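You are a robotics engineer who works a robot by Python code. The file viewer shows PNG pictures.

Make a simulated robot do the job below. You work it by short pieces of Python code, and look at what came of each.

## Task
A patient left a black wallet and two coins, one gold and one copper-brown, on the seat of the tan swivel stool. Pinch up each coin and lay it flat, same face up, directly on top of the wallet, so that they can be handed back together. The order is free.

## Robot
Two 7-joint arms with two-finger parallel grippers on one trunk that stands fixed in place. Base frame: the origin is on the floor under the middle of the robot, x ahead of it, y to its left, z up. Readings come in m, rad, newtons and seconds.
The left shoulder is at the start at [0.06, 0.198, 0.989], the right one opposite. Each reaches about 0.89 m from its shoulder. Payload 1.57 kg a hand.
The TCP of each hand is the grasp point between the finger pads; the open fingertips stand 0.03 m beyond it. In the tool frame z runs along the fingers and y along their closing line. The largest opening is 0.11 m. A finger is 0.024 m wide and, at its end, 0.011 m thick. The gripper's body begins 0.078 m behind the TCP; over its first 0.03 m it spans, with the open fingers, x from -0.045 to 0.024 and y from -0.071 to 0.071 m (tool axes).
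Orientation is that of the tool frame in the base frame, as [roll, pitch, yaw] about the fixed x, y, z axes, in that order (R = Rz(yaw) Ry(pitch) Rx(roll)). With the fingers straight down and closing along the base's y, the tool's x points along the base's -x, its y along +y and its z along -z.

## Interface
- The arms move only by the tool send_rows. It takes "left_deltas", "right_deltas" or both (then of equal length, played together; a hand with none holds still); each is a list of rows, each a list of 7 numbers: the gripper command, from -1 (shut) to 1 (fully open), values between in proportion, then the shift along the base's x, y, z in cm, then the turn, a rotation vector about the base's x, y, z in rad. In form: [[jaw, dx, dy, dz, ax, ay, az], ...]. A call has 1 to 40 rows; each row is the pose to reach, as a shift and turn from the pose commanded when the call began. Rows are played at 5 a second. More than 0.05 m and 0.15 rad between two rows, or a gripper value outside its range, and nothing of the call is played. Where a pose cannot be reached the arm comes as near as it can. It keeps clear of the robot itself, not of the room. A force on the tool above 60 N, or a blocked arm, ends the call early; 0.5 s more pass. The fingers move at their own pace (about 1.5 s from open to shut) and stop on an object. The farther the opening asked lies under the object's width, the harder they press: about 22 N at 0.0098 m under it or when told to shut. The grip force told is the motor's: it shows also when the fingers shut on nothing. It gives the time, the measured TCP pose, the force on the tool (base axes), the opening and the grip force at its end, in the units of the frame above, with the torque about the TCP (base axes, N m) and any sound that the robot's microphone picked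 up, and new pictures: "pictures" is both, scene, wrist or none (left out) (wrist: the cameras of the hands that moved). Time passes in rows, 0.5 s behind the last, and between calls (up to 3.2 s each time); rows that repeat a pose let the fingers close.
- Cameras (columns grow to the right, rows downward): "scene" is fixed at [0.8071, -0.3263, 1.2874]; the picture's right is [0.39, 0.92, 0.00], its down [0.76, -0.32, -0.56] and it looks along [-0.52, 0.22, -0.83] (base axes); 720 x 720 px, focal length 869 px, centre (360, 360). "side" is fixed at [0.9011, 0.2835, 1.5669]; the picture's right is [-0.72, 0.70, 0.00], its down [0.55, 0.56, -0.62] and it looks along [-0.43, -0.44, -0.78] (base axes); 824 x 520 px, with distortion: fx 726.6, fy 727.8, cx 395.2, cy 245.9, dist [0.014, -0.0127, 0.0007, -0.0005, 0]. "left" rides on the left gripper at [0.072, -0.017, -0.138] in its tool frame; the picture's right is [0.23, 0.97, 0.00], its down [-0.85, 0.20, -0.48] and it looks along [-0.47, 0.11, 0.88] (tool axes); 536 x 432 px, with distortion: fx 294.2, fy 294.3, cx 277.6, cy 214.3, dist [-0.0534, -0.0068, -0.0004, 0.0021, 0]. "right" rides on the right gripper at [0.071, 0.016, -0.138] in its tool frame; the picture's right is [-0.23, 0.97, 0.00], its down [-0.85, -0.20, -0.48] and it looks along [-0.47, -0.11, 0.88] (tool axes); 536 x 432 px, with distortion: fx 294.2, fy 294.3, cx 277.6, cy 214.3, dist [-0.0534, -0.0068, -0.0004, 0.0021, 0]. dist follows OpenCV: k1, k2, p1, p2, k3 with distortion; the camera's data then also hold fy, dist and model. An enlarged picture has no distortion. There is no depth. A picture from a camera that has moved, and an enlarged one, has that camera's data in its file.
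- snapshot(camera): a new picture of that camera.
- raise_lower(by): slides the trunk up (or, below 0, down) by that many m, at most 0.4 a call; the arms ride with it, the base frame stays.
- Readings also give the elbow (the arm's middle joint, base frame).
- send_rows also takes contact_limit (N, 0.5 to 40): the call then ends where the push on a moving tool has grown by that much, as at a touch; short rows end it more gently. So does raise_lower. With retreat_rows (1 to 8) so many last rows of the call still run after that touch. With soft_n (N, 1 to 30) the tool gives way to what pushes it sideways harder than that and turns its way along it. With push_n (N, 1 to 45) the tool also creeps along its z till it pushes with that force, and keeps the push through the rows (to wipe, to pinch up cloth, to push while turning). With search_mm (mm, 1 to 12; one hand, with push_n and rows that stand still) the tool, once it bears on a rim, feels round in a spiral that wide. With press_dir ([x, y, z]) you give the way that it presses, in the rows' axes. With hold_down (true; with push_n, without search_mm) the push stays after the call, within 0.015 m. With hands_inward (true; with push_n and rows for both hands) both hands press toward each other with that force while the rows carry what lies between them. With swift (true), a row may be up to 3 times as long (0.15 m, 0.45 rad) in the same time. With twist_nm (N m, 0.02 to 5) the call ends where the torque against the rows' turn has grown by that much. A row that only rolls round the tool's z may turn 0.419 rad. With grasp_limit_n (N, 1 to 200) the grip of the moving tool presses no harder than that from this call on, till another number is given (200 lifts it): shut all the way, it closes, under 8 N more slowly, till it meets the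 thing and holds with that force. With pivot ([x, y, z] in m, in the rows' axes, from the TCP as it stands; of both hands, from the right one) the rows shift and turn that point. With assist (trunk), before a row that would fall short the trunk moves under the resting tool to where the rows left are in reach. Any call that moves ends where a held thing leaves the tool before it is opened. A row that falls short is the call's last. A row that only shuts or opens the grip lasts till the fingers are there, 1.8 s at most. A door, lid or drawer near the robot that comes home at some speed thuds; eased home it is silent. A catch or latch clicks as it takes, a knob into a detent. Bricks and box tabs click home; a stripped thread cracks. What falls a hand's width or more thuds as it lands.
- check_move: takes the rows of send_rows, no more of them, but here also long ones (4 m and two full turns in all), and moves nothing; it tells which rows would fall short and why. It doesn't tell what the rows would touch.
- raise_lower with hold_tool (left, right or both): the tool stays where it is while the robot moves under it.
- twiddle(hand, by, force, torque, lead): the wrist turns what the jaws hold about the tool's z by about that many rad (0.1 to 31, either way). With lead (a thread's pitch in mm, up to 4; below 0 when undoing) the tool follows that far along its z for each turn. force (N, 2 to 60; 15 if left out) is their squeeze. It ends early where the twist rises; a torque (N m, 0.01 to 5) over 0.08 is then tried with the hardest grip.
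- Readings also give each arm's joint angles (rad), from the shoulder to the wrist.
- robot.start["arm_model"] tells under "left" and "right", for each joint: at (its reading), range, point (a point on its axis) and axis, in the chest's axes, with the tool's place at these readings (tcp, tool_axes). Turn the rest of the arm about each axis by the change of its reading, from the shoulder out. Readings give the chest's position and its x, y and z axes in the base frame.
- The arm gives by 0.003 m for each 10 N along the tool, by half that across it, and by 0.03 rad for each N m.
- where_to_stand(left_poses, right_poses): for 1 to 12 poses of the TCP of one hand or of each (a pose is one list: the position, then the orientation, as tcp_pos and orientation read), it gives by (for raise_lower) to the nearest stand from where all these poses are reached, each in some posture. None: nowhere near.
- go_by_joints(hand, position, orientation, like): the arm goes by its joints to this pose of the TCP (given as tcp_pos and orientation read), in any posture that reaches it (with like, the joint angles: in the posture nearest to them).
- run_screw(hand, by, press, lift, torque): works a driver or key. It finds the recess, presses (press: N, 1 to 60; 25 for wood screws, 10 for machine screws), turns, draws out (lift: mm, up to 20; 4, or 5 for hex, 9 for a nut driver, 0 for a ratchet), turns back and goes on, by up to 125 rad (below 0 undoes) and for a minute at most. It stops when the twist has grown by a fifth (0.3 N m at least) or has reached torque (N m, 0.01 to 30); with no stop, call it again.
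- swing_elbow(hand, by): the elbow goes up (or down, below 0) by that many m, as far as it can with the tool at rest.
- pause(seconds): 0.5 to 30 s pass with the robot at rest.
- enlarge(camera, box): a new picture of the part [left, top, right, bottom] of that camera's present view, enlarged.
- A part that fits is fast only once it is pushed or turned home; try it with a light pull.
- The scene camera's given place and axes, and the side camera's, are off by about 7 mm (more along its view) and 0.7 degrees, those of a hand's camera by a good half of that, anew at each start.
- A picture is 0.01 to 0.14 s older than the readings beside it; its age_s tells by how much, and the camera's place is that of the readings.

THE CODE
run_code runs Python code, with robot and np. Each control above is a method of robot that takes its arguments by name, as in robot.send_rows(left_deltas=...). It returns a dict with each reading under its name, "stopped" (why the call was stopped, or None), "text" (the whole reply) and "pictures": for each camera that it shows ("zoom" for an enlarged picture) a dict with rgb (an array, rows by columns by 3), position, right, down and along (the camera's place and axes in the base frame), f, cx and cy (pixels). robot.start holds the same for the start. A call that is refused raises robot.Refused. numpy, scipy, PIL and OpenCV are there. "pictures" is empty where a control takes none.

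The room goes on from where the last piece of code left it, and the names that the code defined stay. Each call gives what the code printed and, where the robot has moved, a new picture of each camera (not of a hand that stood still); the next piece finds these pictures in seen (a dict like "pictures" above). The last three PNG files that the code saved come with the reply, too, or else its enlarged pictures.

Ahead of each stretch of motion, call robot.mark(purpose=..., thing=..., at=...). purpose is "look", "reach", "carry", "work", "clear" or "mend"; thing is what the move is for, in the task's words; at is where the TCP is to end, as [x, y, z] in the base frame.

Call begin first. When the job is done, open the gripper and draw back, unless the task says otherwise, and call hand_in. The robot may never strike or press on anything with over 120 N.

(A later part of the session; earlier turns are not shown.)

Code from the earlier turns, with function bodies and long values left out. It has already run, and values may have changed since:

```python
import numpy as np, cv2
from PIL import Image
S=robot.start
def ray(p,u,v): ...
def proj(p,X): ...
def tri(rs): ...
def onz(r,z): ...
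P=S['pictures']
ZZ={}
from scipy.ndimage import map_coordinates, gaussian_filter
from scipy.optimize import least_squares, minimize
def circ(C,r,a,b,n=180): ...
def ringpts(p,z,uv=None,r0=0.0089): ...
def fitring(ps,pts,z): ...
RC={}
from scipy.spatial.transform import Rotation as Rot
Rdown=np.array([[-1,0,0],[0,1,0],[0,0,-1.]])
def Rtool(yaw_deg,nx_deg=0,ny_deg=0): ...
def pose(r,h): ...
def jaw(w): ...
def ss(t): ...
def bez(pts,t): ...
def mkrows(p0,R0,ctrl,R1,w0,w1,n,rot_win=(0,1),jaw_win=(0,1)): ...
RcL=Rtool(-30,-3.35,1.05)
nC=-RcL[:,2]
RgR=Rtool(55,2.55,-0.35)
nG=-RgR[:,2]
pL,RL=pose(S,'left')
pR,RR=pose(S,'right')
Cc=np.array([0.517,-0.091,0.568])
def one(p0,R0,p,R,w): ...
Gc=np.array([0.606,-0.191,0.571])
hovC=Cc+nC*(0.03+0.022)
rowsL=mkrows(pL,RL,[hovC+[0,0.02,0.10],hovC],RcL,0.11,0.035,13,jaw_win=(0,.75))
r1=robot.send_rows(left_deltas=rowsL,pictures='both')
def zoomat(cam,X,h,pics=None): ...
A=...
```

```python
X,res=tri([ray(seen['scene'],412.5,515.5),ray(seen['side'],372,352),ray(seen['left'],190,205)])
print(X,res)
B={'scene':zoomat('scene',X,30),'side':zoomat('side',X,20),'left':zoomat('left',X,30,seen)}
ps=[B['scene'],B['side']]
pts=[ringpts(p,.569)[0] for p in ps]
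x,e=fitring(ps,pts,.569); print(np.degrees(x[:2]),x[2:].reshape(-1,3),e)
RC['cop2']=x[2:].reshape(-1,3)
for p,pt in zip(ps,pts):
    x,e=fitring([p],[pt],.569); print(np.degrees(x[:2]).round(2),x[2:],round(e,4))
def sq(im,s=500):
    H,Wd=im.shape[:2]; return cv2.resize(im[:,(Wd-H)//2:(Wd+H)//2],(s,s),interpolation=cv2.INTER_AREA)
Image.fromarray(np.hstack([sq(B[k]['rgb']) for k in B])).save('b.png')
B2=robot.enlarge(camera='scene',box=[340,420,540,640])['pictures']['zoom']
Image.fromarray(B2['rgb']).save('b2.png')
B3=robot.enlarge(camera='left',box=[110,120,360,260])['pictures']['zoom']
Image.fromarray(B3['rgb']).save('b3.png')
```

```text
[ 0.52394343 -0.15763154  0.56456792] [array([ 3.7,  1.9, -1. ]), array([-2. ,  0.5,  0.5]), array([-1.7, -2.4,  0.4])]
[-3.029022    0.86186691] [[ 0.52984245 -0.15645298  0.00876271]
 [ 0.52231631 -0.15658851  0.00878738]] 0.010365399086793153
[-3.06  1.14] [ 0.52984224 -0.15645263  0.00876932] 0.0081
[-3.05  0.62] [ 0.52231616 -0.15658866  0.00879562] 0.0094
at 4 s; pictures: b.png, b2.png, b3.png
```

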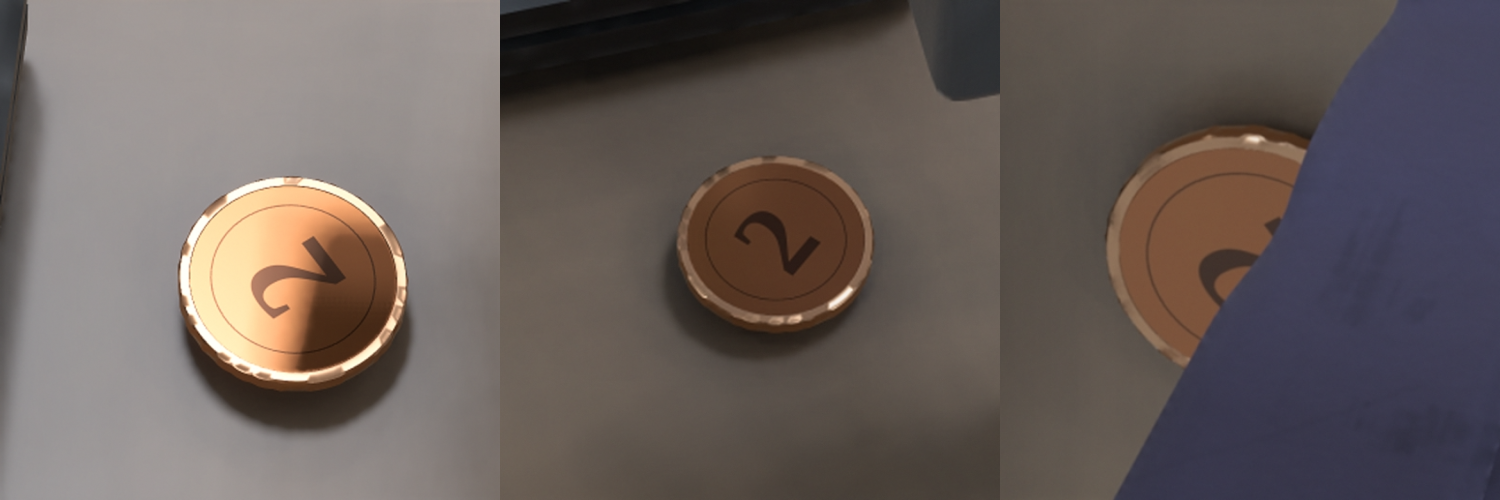

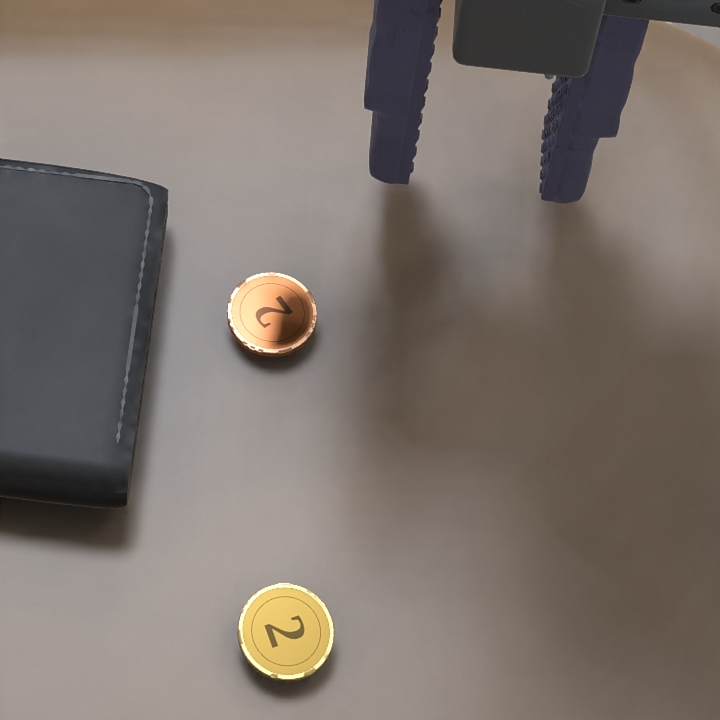

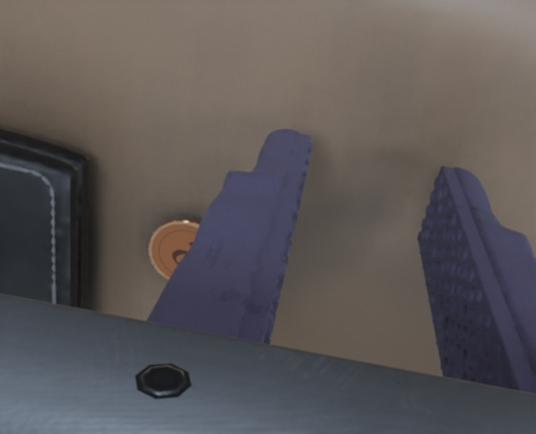

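```python
p1,R1=pose(r1,'left')
for cam in A:
    print(cam)
    for x in (-.012,.012):
        for y in (-.0283,-.018,.018,.0283):
            print('  ',x,y,proj(A[cam],p1+R1@[x,y,.03]).round(1))
def toolplane(p,uv,pp,RR,z=0.03):
    o,d=ray(p,*uv); o=RR.T@(o-pp); d=RR.T@d
    return o+d*(z-o[2])/d[2]
for uv in [(178,94),(425,152),(380,285)]: print('left',toolplane(A['left'],uv,p1,R1)*1000)
for uv in [(251,397),(497,428)]: print('scene',toolplane(A['scene'],uv,p1,R1)*1000)
for uv in [(437,343),(528,324),(378,173)]: print('side',toolplane(A['side'],uv,p1,R1)*1000)
print(R1.T@(A['left']['position']-p1))
Cc2=np.array([0.5225,-0.1572,0.5695])
Rc2=Rtool(45,-3.05,0.85); nC2=-Rc2[:,2]
hov2=Cc2+nC2*(0.03+0.016)
rows=mkrows(p1,R1,[p1+[0.003,-0.03,0.012],hov2+[0,0,0.02],hov2],Rc2,0.035,0.035,15,rot_win=(0,.92))
print(np.abs(np.diff(np.array(rows)[:,4:],axis=0)).max())
print(robot.check_move(left_deltas=rows+[one(p1,R1,Cc2+nC2*.025,Rc2,.035),one(p1,R1,[.509,-.222,.64],Rtool(45),.036),one(p1,R1,[.509,-.222,.61],Rtool(45),.036)])['text'])
```

```text
scene
   -0.012 -0.0283 [[174.5 391.7]]
   -0.012 -0.018 [[243.8 398.8]]
   -0.012 0.018 [[487.5 423.8]]
   -0.012 0.0283 [[557.5 431. ]]
   0.012 -0.0283 [[184.6 254.2]]
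   0.012 -0.018 [[252.7 261.1]]
   0.012 0.018 [[491.8 285.1]]
   0.012 0.0283 [[560.6 292. ]]
side
   -0.012 -0.0283 [[340.7 156.3]]
   -0.012 -0.018 [[351.5 193.3]]
   -0.012 0.018 [[389.9 325.8]]
   -0.012 0.0283 [[401.1 364.8]]
   0.012 -0.0283 [[438.7 137.4]]
   0.012 -0.018 [[449.9 174.1]]
   0.012 0.018 [[490.1 305.7]]
   0.012 0.0283 [[501.9 344.3]]
left
   -0.012 -0.0283 [[ 84.3 273.5]]
   -0.012 -0.018 [[147.2 286.5]]
   -0.012 0.018 [[360.9 330.6]]
   -0.012 0.0283 [[420.4 342.9]]
   0.012 -0.0283 [[108.  133.9]]
   0.012 -0.018 [[174.6 148.5]]
   0.012 0.018 [[401.  198.4]]
   0.012 0.0283 [[463.9 212.3]]
left [ 20.45706688 -19.08135809  30.        ]
left [20.11188448 19.48619896 30.        ]
left [-3.20171513 18.83431166 30.        ]
scene [-11.56654872 -16.93077958  30.        ]
scene [-12.54076882  19.44922911  30.        ]
side [-2.53670228 24.74320713 30.        ]
side [19.28022323 24.5887254  30.        ]
side [ -4.54430674 -21.90299553  30.        ]
[ 0.07177324 -0.01645467 -0.13933304]
0.14139973774075032
every row is in reach
at 4 s; pictures: scene, side
```

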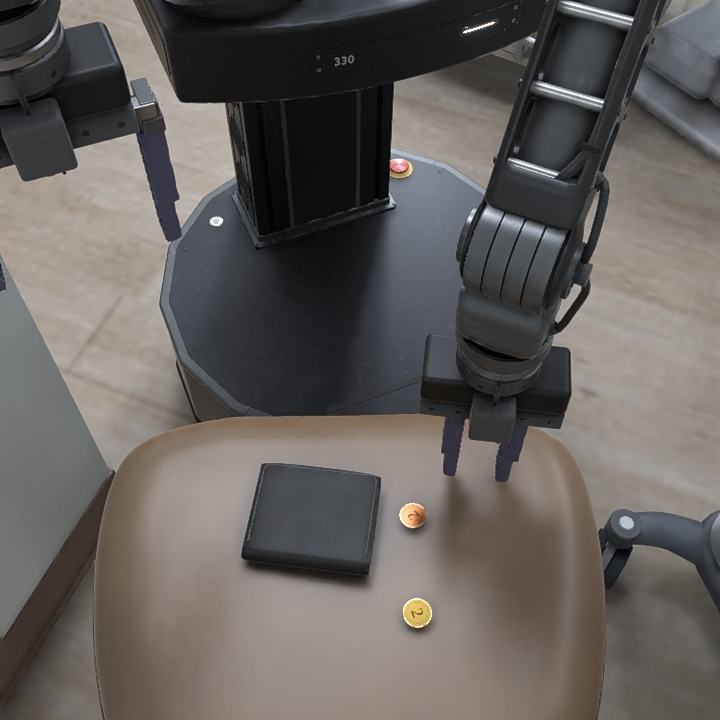

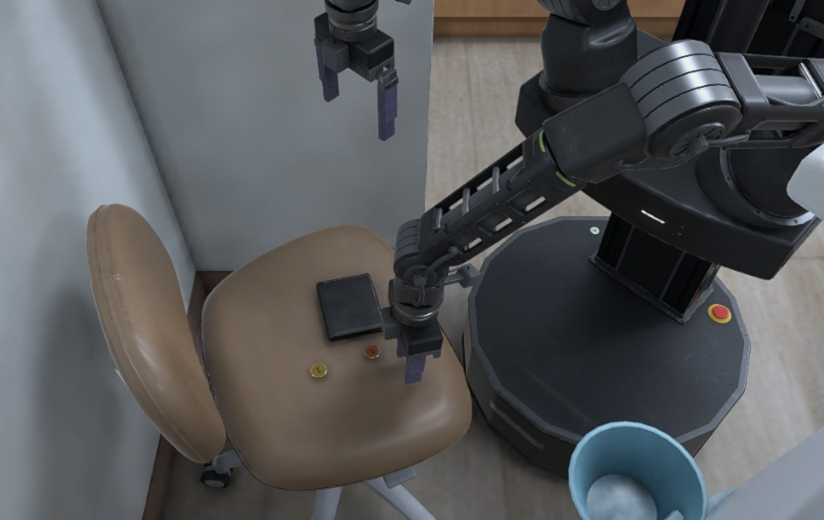

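```python
Cc2=np.array([0.529,-0.1555,0.5695])
hov2=Cc2+nC2*(0.03+0.018)
rows=mkrows(p1,R1,[p1+[0.005,-0.03,0.008],hov2+[0,0.005,0.012],hov2],Rc2,0.035,0.035,15,rot_win=(0,.94))
robot.mark(purpose='reach',thing='copper-brown coin',at=[float(x) for x in Cc2+nC2*0.028])
r2=robot.send_rows(left_deltas=rows,pictures='both')
print(r2['text'],hov2)
A2={'scene':zoomat('scene',Cc2+[0,0,.015],60),'side':zoomat('side',Cc2+[0,0,.015],40),'left':zoomat('left',Cc2+[0,0,.012],60,r2['pictures'])}
for k,p in A2.items(): Image.fromarray(p['rgb']).save(f'a_{k}.png')
```

```text
t: 6.8
left_tcp_pos: [0.5249, -0.1545, 0.6173]
left_orientation: [-3.099, 0.032, -2.359]
left_ft_force: [-0.6, -0.4, 0.5]
left_moment: [-0.01, 0.02, -0.02]
left_grip_width: 0.0345
left_gripper_force: 0.0
left_joint angles: [-0.735, 1.433, -0.284, 1.115, -0.026, 0.771, 1.464]
left_elbow: [0.2977, 0.0107, 1.0645]
right_tcp_pos: [0.3651, -0.3485, 0.8594]
right_orientation: [3.139, -0.001, 3.141]
right_ft_force: [-0.9, -0.5, 0.1]
right_moment: [-0.01, 0.0, 0.01]
right_grip_width: 0.11
right_gripper_force: 0.0
right_joint angles: [0.288, -0.058, -0.03, 2.197, -0.419, 0.932, -0.077]
right_elbow: [0.0782, -0.3079, 1.2762]
left joints allow a turn about the tool's z of: [4.887, -1.92]
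trunk travel left (down, up): [-0.437, 0.153]
chest position: [0.0013, -0.0013, 0.9876]
chest axes: [[1.0, 0.0, -0.0016], [0.0, 1.0, 0.0014], [0.0016, -0.0014, 1.0]] [ 0.52644632 -0.15478894  0.61742675]
at 7 s; pictures: scene, left, side, a_scene.png, a_side.png, a_left.png
```

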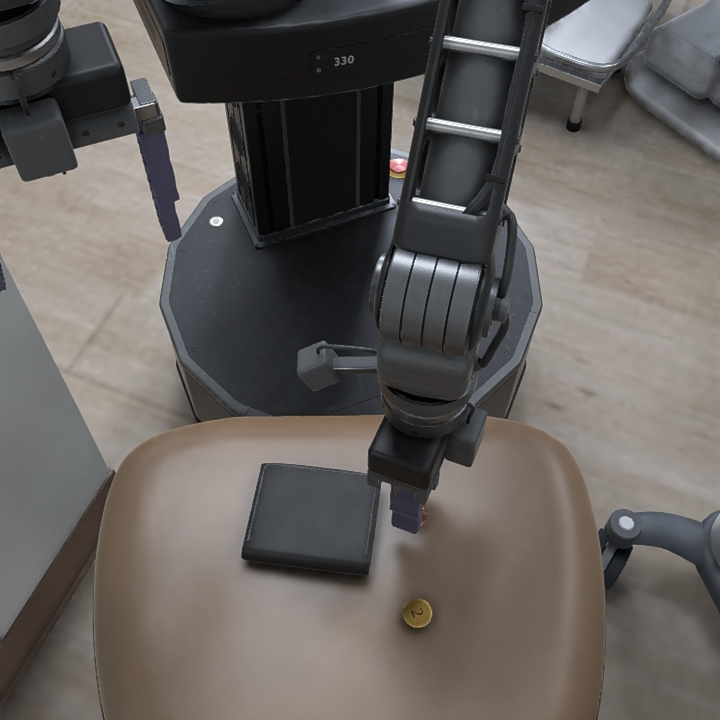

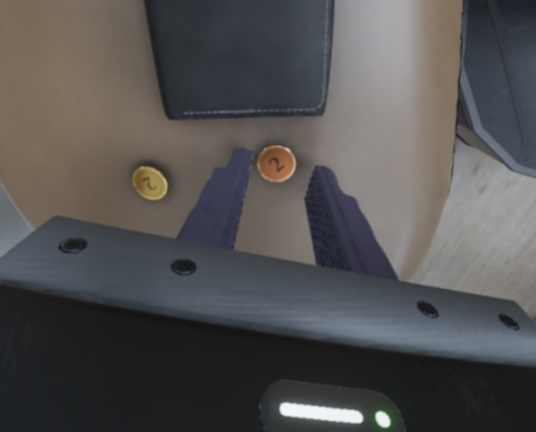

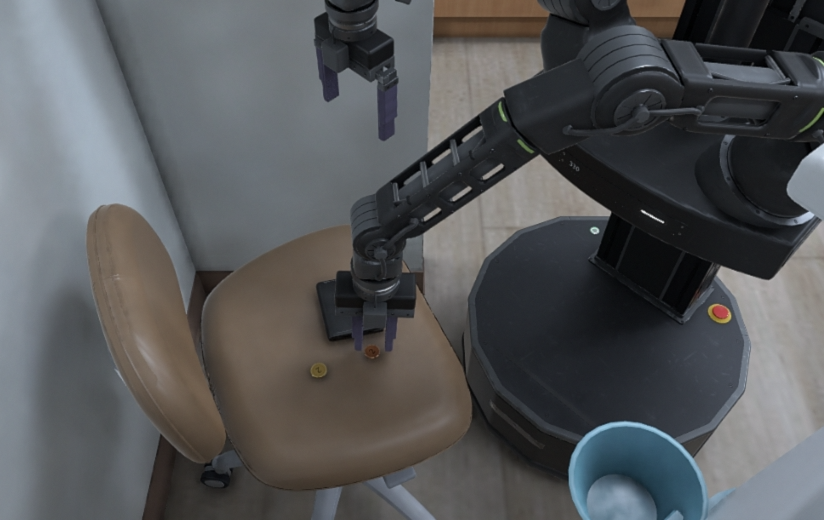

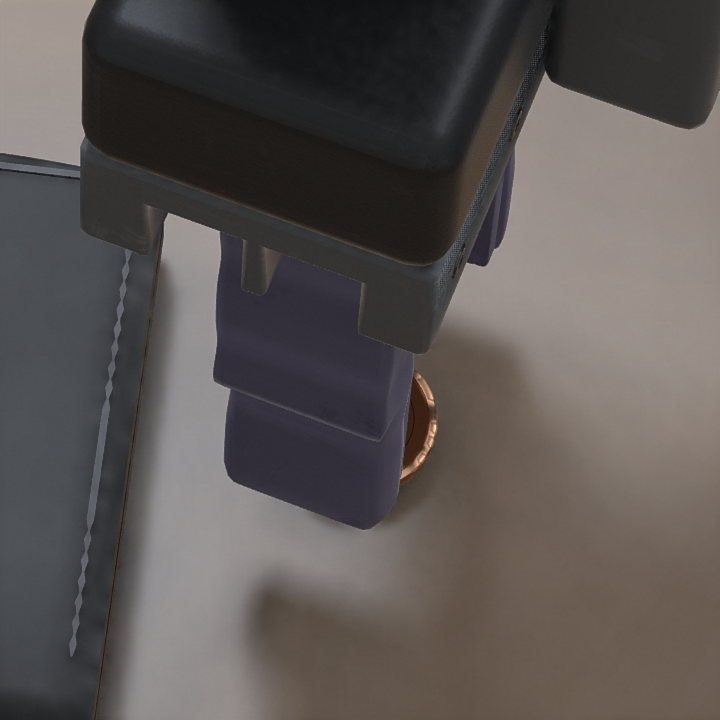

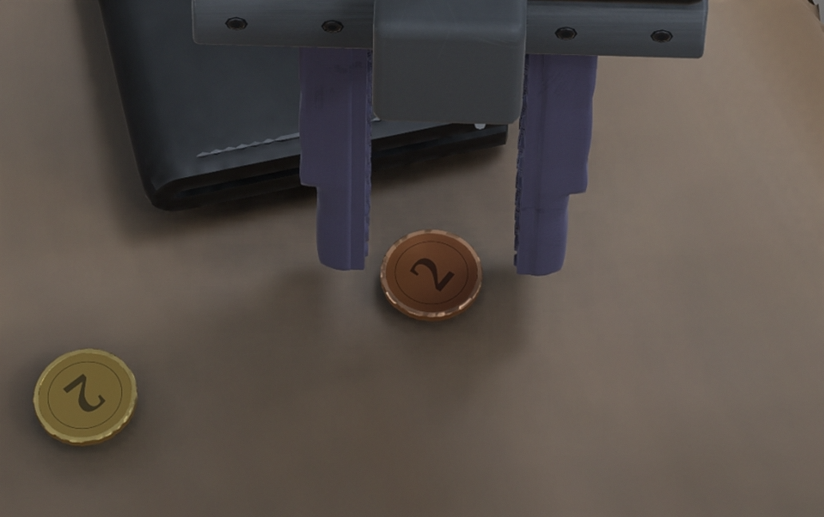

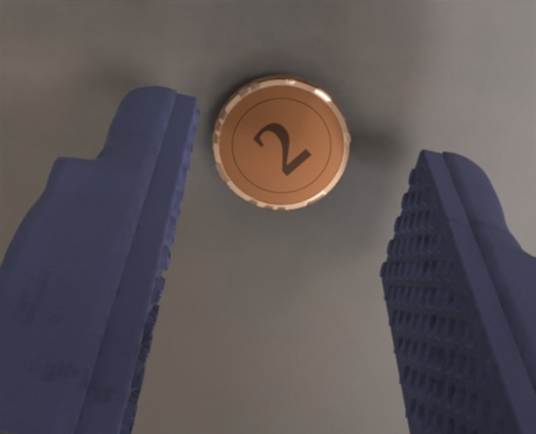

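```python
p2,R2=pose(r2,'left')
fl=[toolplane(A2['left'],uv,p2,R2)*1000 for uv in [(196,96),(423,150),(381,271)]]
fs=[toolplane(A2['side'],uv,p2,R2)*1000 for uv in [(364,269),(518,273)]]
fc=[toolplane(A2['scene'],uv,p2,R2)*1000 for uv in [(230,482),(366,529),(484,266)]]
print(np.round(fl,1),np.round(fs,1),np.round(fc,1),sep='\n')
ptL=ringpts(A2['left'],.5695,uv=(281,146))[0]
x,e=fitring([A2['left']],[ptL],.5695); print(np.degrees(x[:2]),x[2:],e)
uvL=proj(A2['left'],[x[2],x[3],.5695])[0]
uvS=proj(A2['side'],[*RC['cop2'][1,:2],.569])[0]; uvC=proj(A2['scene'],[*RC['cop2'][0,:2],.569])[0]
print(uvL,uvS,uvC)
for h in (.012,.015,.018,.021,.024):
    print(h,[ (toolplane(A2[c],uv,p2,R2,.03+h)*1000)[:2].round(1) for c,uv in (('left',uvL),('side',uvS),('scene',uvC))])
gz=zoomat('left',Gc,40,r2['pictures'])
ptG=ringpts(gz,.571)[0]
x,e=fitring([gz],[ptG],.571); print('gold',np.degrees(x[:2]),x[2:],e)
print(tri([ray(gz,*proj(gz,[x[2],x[3],.571])[0]),ray(ZZ['gold','left'],*proj(ZZ['gold','left'],[*RC['gold'][2,:2],.569])[0])]))
```

```text
[[ 20.1 -19.5  30. ]
 [ 19.7  19.5  30. ]
 [ -3.7  18.7  30. ]]
[[ -6.2 -13.5  30. ]
 [ -5.8  23.1  30. ]]
[[  9.8 -28.3  30. ]
 [-10.8 -28.   30. ]
 [-12.5  18.2  30. ]]
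[-3.15082143  0.76392294] [ 0.52292888 -0.16307428  0.00913399] 0.006546622978543387
[280.91241826 146.14798483] [431.1833681 272.5392443] [354.91604897 416.42339802]
0.012 [array([10.9, -3.1]), array([1. , 2.4]), array([-1.5, -6. ])]
0.015 [array([ 9.9, -2.9]), array([2.8, 2.4]), array([-1.1, -4.5])]
0.018 [array([ 8.9, -2.7]), array([4.7, 2.4]), array([-0.7, -3. ])]
0.021 [array([ 7.9, -2.4]), array([6.6, 2.4]), array([-0.3, -1.6])]
0.024 [array([ 6.8, -2.2]), array([8.4, 2.4]), array([ 0.2, -0.1])]
gold [ 2.49343987 -0.36546565] [ 0.60764529 -0.19804859  0.00912347] 0.006556219234375889
(array([ 0.60619861, -0.19750736,  0.56887736]), [array([ 2. , -0.5,  1.4]), array([-2. ,  0.5, -1.4])])
at 7 s; pictures: 039_zoom.png
```

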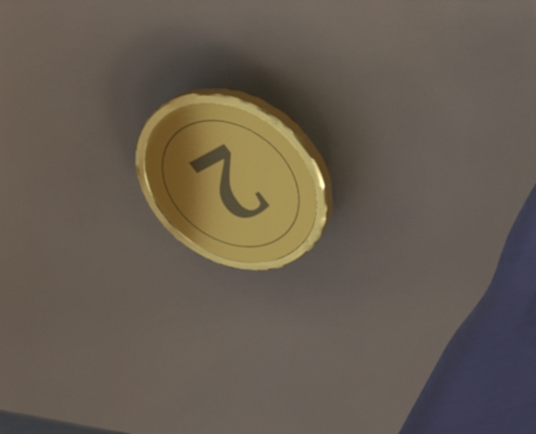

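```python
def descend_rows(R,off,ds,w,nlat=3,rv=(0,0,0)):
    rows=[]
    for i,d in enumerate(ds):
        s=min(1,(i+1)/nlat)
        v=R@np.array([off[0]*s,off[1]*s,d])/10
        rows.append([jaw(w),*map(float,v),*[float(a*s) for a in rv]])
    return rows
rows=descend_rows(R2,(0,-2.3),[2.5,6.5,11,15,18,19.8,21,21.7,22.3,22.9,23.5,24.1,24.7,25.3],0.035)
r3=robot.send_rows(left_deltas=rows,contact_limit=2.5,pictures='both')
print(r3['text'])
p3,R3=pose(r3,'left'); print(R2.T@(p3-p2)*1000)
A3={'side':zoomat('side',Cc2+[0,0,.005],25),'left':zoomat('left',Cc2+[-.005,-.005,.0],55,r3['pictures'])}
for k,p in A3.items(): Image.fromarray(p['rgb']).save(f'a_{k}.png')
```

```text
t: 9.6
left_tcp_pos: [0.5267, -0.1558, 0.596]
left_orientation: [-3.097, 0.033, -2.361]
left_ft_force: [-0.4, 0.8, 0.4]
left_moment: [-0.03, 0.0, 0.01]
left_grip_width: 0.0345
left_gripper_force: 0.4
left_joint angles: [-0.717, 1.494, -0.283, 1.059, -0.026, 0.763, 1.463]
left_elbow: [0.2995, 0.013, 1.0411]
right_tcp_pos: [0.3651, -0.3485, 0.8594]
right_orientation: [3.139, -0.001, 3.141]
right_ft_force: [-0.1, -0.8, 0.3]
right_moment: [0.06, 0.04, -0.04]
right_grip_width: 0.11
right_gripper_force: 0.1
right_joint angles: [0.288, -0.058, -0.03, 2.197, -0.419, 0.932, -0.079]
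right_elbow: [0.0782, -0.3079, 1.2762]
left joints allow a turn about the tool's z of: [4.887, -1.92]
trunk travel left (down, up): [-0.437, 0.153]
chest position: [0.0012, -0.0013, 0.9876]
chest axes: [[1.0, 0.0, -0.0015], [0.0, 1.0, 0.0014], [0.0015, -0.0014, 1.0]]
stopped in row 12 (left hand): the force on the tool changed by as much as was asked; the commanded pose now lies on the row's line, as far along as the tool got
[ 0.32196608 -1.28206843 21.37457926]
at 10 s; pictures: scene, left, side, a_side.png, a_left.png
```

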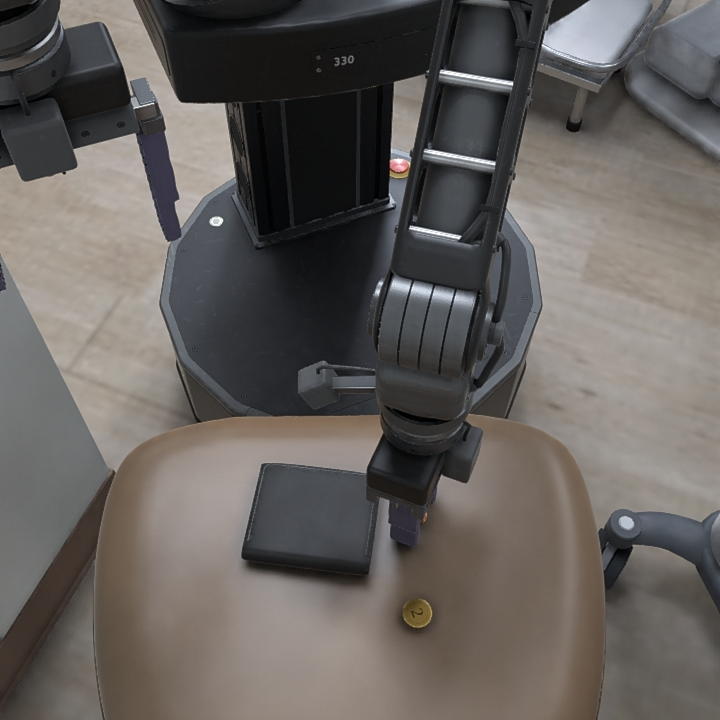

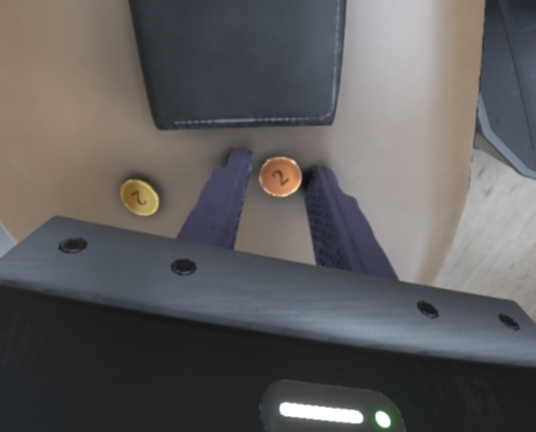

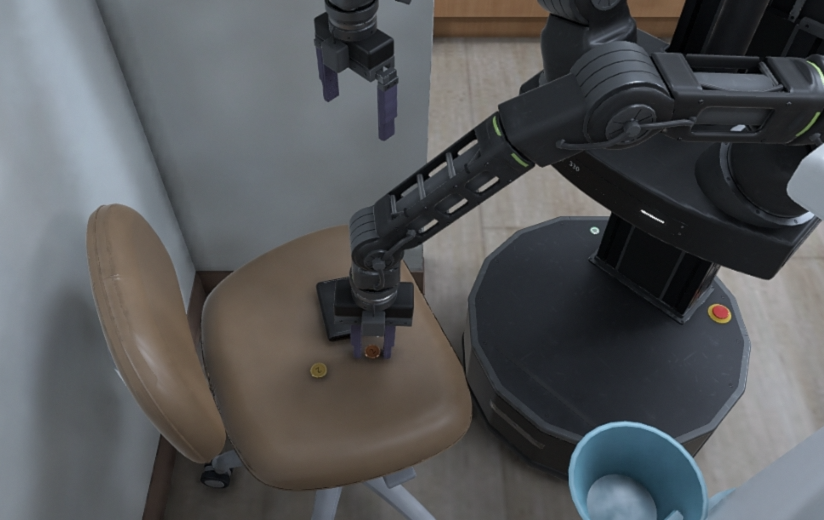

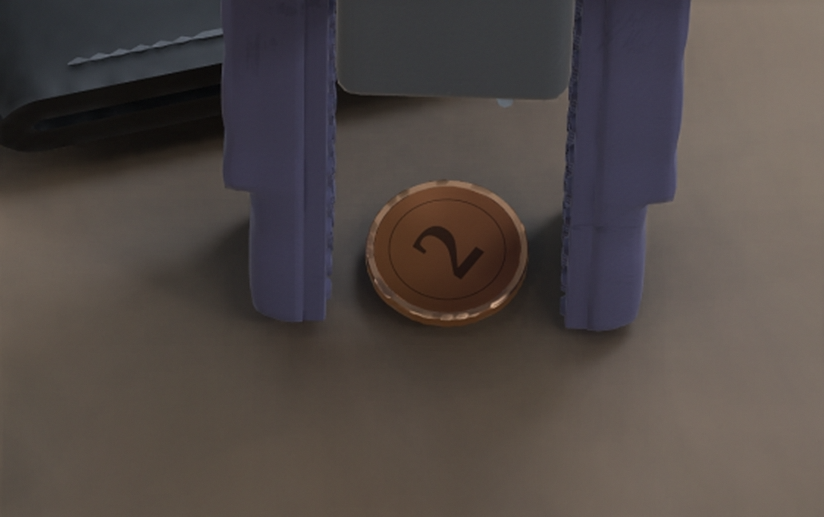

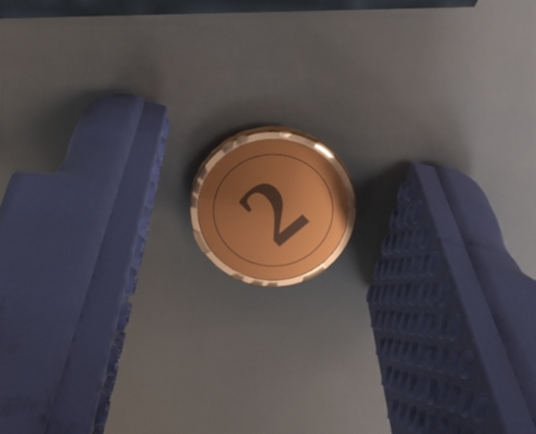

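```python
v=[float(a) for a in R3@np.array([0,0,0.07])]
r4=robot.send_rows(left_deltas=[[jaw(.035),*v,0,0,0],[-1,*v,0,0,0],[-1,*v,0,0,0]],grasp_limit_n=10,pictures='both')
print(r4['text'])
p4,R4=pose(r4,'left'); print(R2.T@(p4-p2)*1000)
A4={'side':zoomat('side',Cc2+[0,0,.005],25),'left':zoomat('left',Cc2+[-.005,-.005,.0],55,r3['pictures'])}
for k,p in A4.items(): Image.fromarray(p['rgb']).save(f'a_{k}.png')
```

```text
t: 11.7
left_tcp_pos: [0.5278, -0.1579, 0.598]
left_orientation: [-3.099, 0.031, -2.355]
left_ft_force: [0.4, 1.2, 2.3]
left_mean force: [0.21, 0.62, 2.08]
left_moment: [0.07, -0.02, 0.01]
left_grip_width: 0.0233
left_gripper_force: 8.4
left_joint angles: [-0.716, 1.497, -0.284, 1.052, -0.024, 0.768, 1.464]
left_elbow: [0.2995, 0.0095, 1.0425]
right_tcp_pos: [0.3651, -0.3484, 0.8595]
right_orientation: [3.139, -0.001, 3.141]
right_ft_force: [-0.3, -0.9, -0.2]
right_mean force: [0.22, -0.14, -0.12]
right_moment: [0.02, -0.03, -0.01]
right_grip_width: 0.11
right_gripper_force: 0.0
right_joint angles: [0.288, -0.058, -0.03, 2.197, -0.419, 0.932, -0.077]
right_elbow: [0.0782, -0.3079, 1.2762]
left joints allow a turn about the tool's z of: [4.887, -1.92]
trunk travel left (down, up): [-0.437, 0.153]
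chest position: [0.0011, -0.0012, 0.9877]
chest axes: [[1.0, 0.0, -0.0014], [0.0, 1.0, 0.0013], [0.0014, -0.0013, 1.0]]
[ 0.9583741  -3.63080169 19.4514472 ]
at 12 s; pictures: scene, left, side, a_side.png, a_left.png
```

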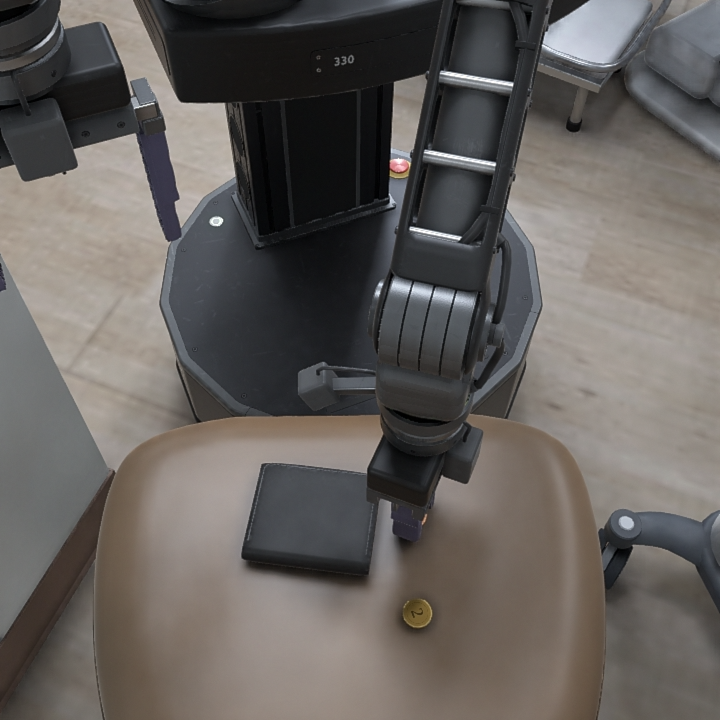

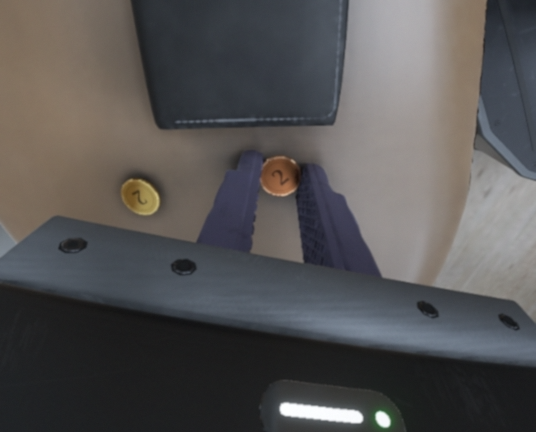

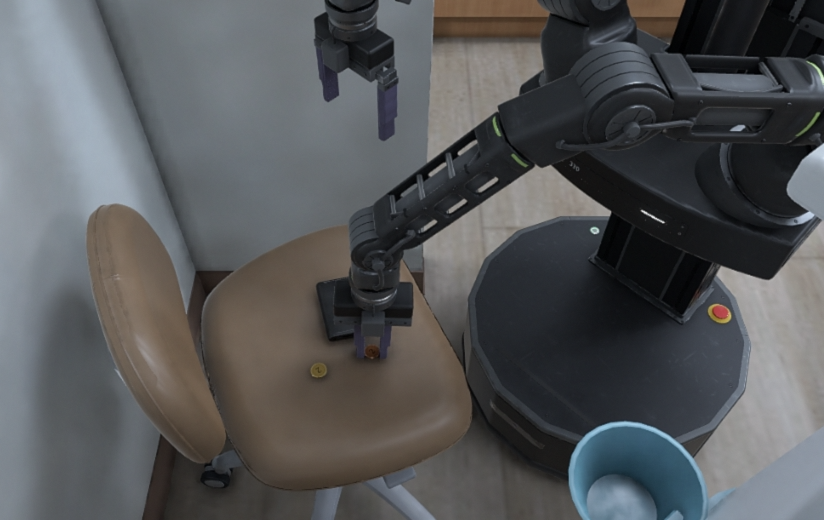

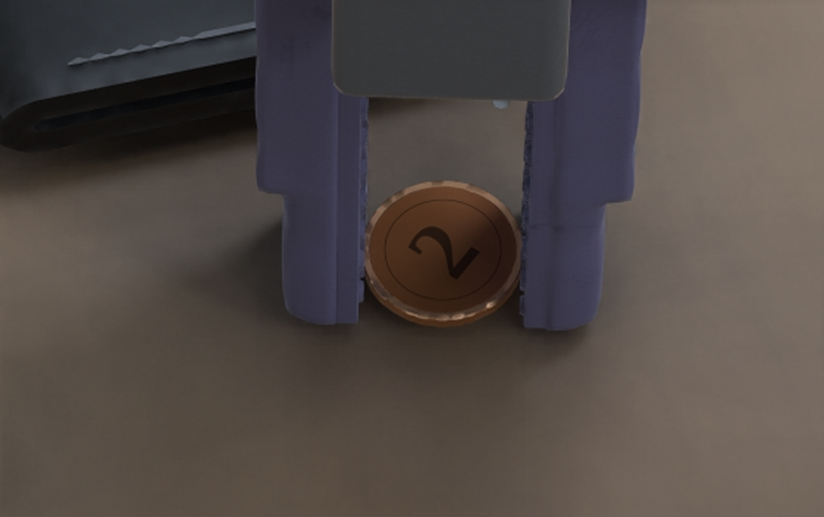

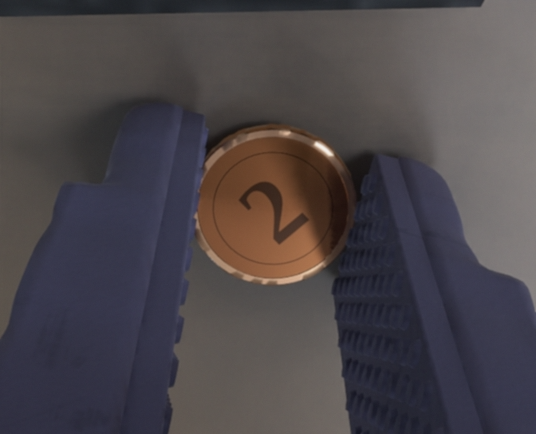

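```python
Wc=np.array([0.5005,-0.2402,0.585]); ax=np.array([0.505,0.863,0])
Rw=Rtool(45,-2.0,0.9); nW=-Rw[:,2]
T1=Wc+0.020*ax
pc=(p3+R3@[0,0,.0007]+p4)/2
hov=T1+nW*(0.03+0.010)
rows=mkrows(pc,R4,[pc+[0,0,0.055],hov+[0,0,0.025],hov],Rw,0,0,12)
robot.mark(purpose='carry',thing='copper-brown coin',at=[float(x) for x in T1+nW*0.03])
r5=robot.send_rows(left_deltas=rows,pictures='both')
print(r5['text'],hov)
p5,R5=pose(r5,'left')
A5={'side':zoomat('side',T1+[0,0,.005],45),'left':zoomat('left',Cc2+[-.005,-.005,.0],55,r3['pictures']),'scene':zoomat('scene',Wc,85)}
for k,p in A5.items(): Image.fromarray(p['rgb']).save(f'a_{k}.png')
```

```text
t: 14.7
left_tcp_pos: [0.5093, -0.221, 0.6255]
left_orientation: [-3.104, 0.012, -2.354]
left_ft_force: [0.2, 0.1, 0.1]
left_moment: [0.0, 0.02, 0.01]
left_grip_width: 0.0233
left_gripper_force: 8.4
left_joint angles: [-0.791, 1.573, -0.262, 0.843, 0.0, 0.934, 1.545]
left_elbow: [0.2823, -0.0113, 1.0295]
right_tcp_pos: [0.3651, -0.3485, 0.8595]
right_orientation: [3.139, -0.001, 3.141]
right_ft_force: [-0.4, 0.6, -0.1]
right_moment: [0.0, 0.0, -0.01]
right_grip_width: 0.11
right_gripper_force: 0.2
right_joint angles: [0.288, -0.058, -0.03, 2.197, -0.421, 0.932, -0.077]
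right_elbow: [0.0782, -0.3079, 1.2762]
left joints allow a turn about the tool's z of: [4.887, -1.571]
trunk travel left (down, up): [-0.437, 0.153]
chest position: [0.0011, -0.0015, 0.9877]
chest axes: [[1.0, 0.0, -0.0015], [0.0, 1.0, 0.0016], [0.0015, -0.0016, 1.0]] [ 0.50920419 -0.22231209  0.62497071]
at 15 s; pictures: scene, left, side, a_side.png, a_left.png, a_scene.png
```

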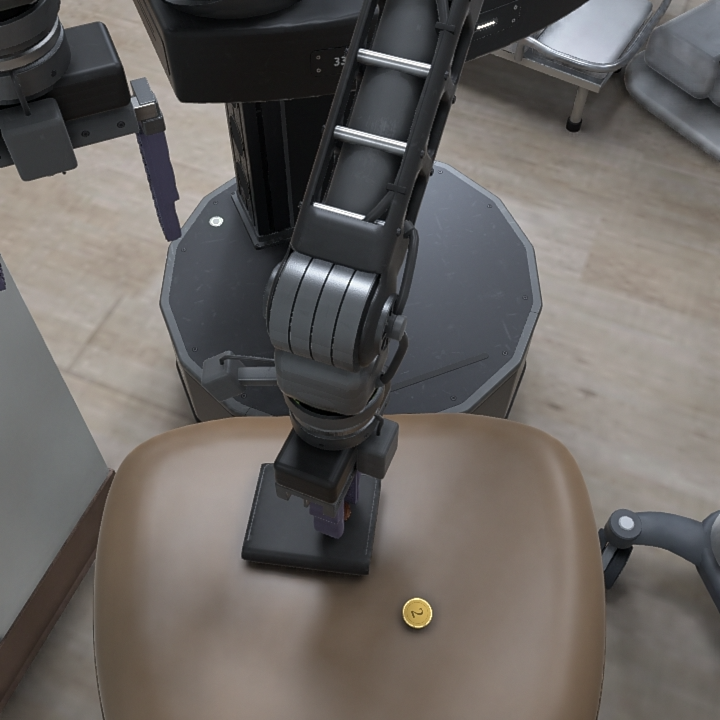

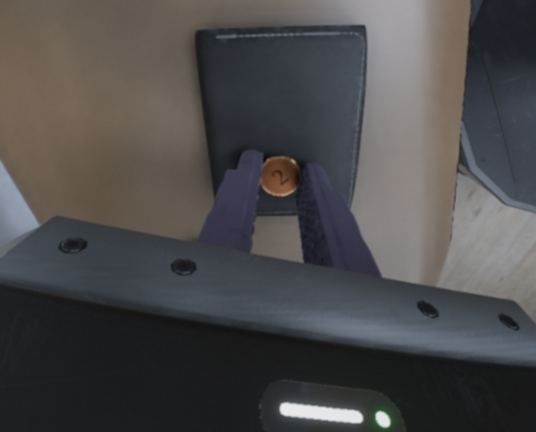

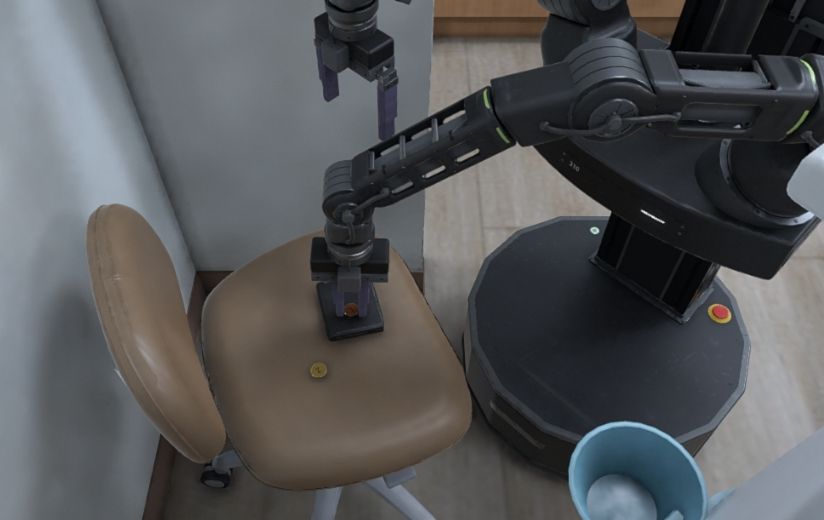

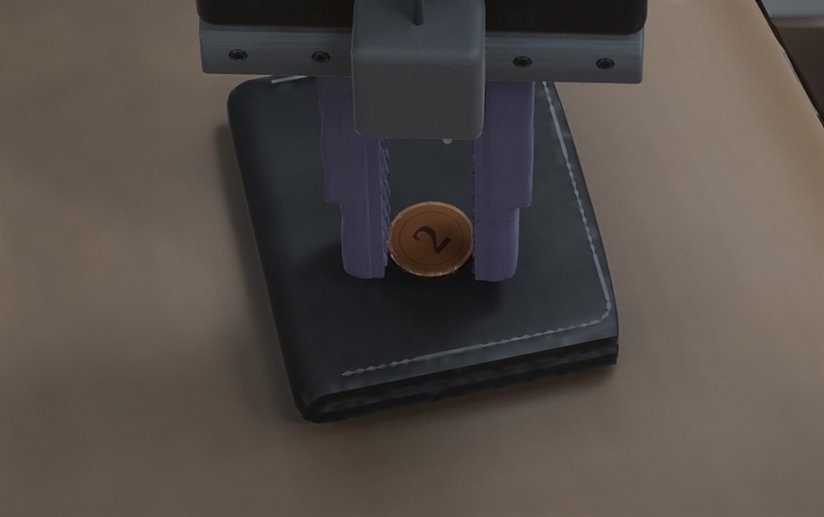

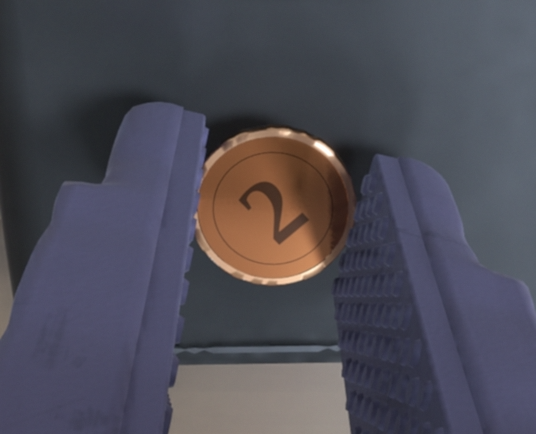

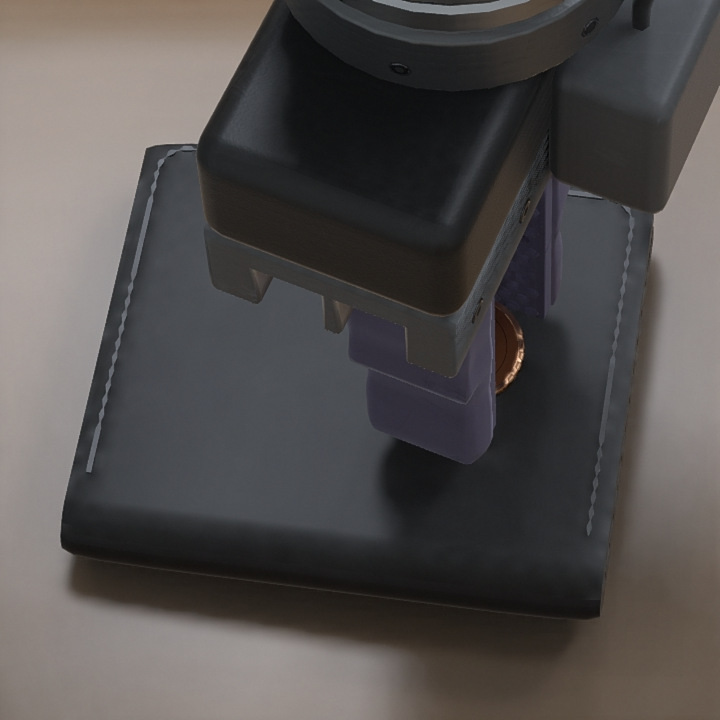

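```python
rows=descend_rows(R5,(0,0),[1.5,3.5,5.2,6.5,7.5,8.4,9.2,10,10.8,11.6,12.4,13.2,14,14.8,15.6],0)
r6=robot.send_rows(left_deltas=rows,contact_limit=2.0,pictures='both')
print(r6['text'])
p6,R6=pose(r6,'left'); print(R5.T@(p6-p5)*1000)
A6={'side':zoomat('side',T1+[0,0,.005],45),'left':zoomat('left',Cc2+[-.005,-.005,.0],55,r3['pictures'])}
for k,p in A6.items(): Image.fromarray(p['rgb']).save(f'a_{k}.png')
```

```text
t: 17.4
left_tcp_pos: [0.5096, -0.2222, 0.6149]
left_orientation: [-3.104, 0.012, -2.354]
left_ft_force: [0.0, 0.8, 1.5]
left_moment: [0.01, -0.01, -0.01]
left_grip_width: 0.0233
left_gripper_force: 8.0
left_joint angles: [-0.785, 1.6, -0.264, 0.82, 0.0, 0.929, 1.546]
left_elbow: [0.2858, -0.0137, 1.0184]
right_tcp_pos: [0.3651, -0.3484, 0.8594]
right_orientation: [3.139, -0.001, 3.141]
right_ft_force: [0.1, 0.7, -0.4]
right_moment: [-0.01, 0.01, 0.03]
right_grip_width: 0.11
right_gripper_force: 0.1
right_joint angles: [0.288, -0.058, -0.03, 2.197, -0.421, 0.932, -0.077]
right_elbow: [0.0782, -0.3079, 1.2762]
left joints allow a turn about the tool's z of: [4.887, -1.571]
trunk travel left (down, up): [-0.437, 0.153]
chest position: [0.0012, -0.0014, 0.9876]
chest axes: [[1.0, 0.0, -0.0015], [0.0, 1.0, 0.0015], [0.0015, -0.0015, 1.0]]
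stopped in row 11 (left hand): the force on the tool changed by as much as was asked; the commanded pose now lies on the row's line, as far along as the tool got
[ 0.76587314 -0.66044113 10.62390022]
at 17 s; pictures: scene, left, side, a_side.png, a_left.png
```

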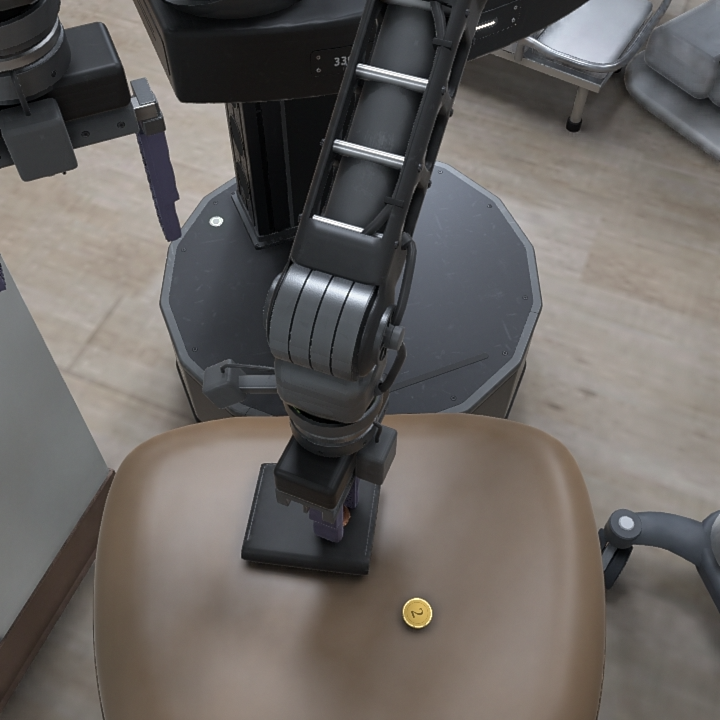

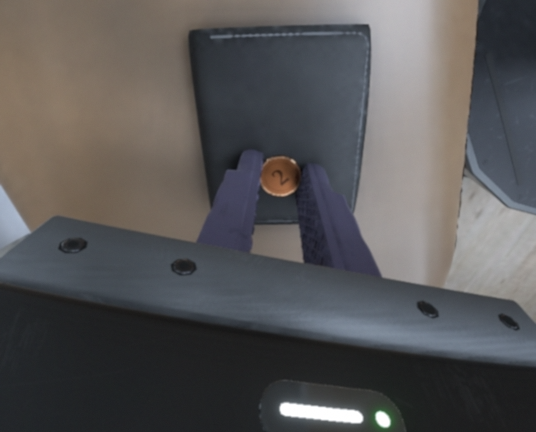

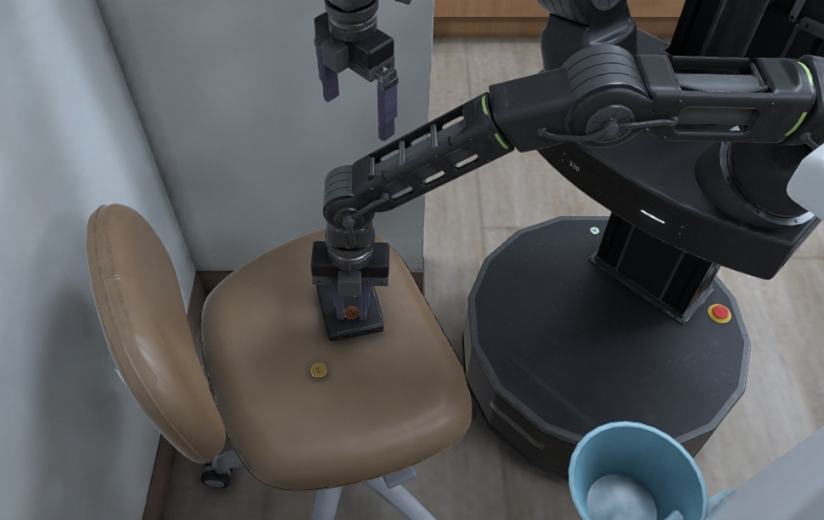

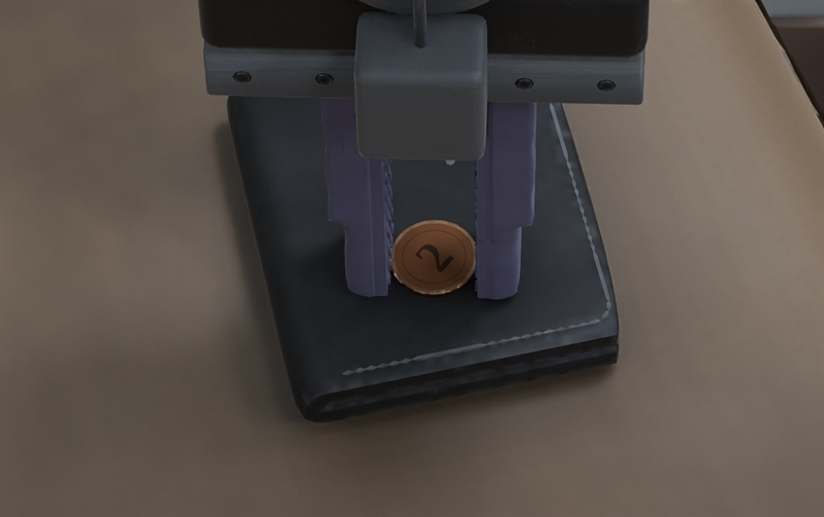

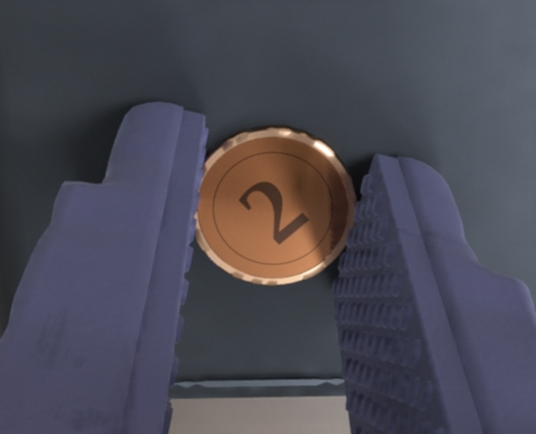

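```python
up=[float(a) for a in R6@np.array([0,0,-0.04])]
home=np.array([0.495,0.035,0.755])
rows=[[jaw(.034),*up,0,0,0]]*3+mkrows(p6,R6,[p6+nW*0.09,home+[0,-0.16,0.0],home],R6,0.034,0.11,14,jaw_win=(.25,.95))
print(np.linalg.norm(np.diff(np.array(rows)[:,1:4],axis=0),axis=1).max())
print(robot.check_move(left_deltas=rows)['text'])
robot.mark(purpose='clear',thing='copper-brown coin',at=[float(x) for x in home])
r7=robot.send_rows(left_deltas=rows,pictures='both')
print(r7['text'])
A7={'side':zoomat('side',T1+[0,0,.0],45),'scene':zoomat('scene',(Wc+Gc)/2,130)}
for k,p in A7.items(): Image.fromarray(p['rgb']).save(f'a_{k}.png')
```

```text
3.611476422389261
every row is in reach
t: 21.7
left_tcp_pos: [0.4938, 0.0348, 0.7535]
left_orientation: [-3.101, 0.014, -2.357]
left_ft_force: [-0.1, 0.0, -0.5]
left_moment: [0.01, 0.0, -0.02]
left_grip_width: 0.1099
left_gripper_force: 0.1
left_joint angles: [-0.658, 0.756, -0.386, 1.819, -0.099, 0.688, 1.218]
left_elbow: [0.2546, 0.1427, 1.2237]
right_tcp_pos: [0.3651, -0.3483, 0.8595]
right_orientation: [3.139, -0.001, 3.141]
right_ft_force: [0.1, 0.2, 0.0]
right_moment: [-0.04, 0.02, 0.02]
right_grip_width: 0.11
right_gripper_force: 0.0
right_joint angles: [0.288, -0.056, -0.031, 2.197, -0.419, 0.932, -0.079]
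right_elbow: [0.0771, -0.308, 1.2797]
left joints allow a turn about the tool's z of: [4.887, -2.618]
trunk travel left (down, up): [-0.437, 0.153]
chest position: [0.0008, -0.0002, 0.9884]
chest axes: [[1.0, 0.0, -0.0014], [0.0, 1.0, 0.0008], [0.0014, -0.0008, 1.0]]
at 22 s; pictures: scene, left, side, a_side.png, a_scene.png
```

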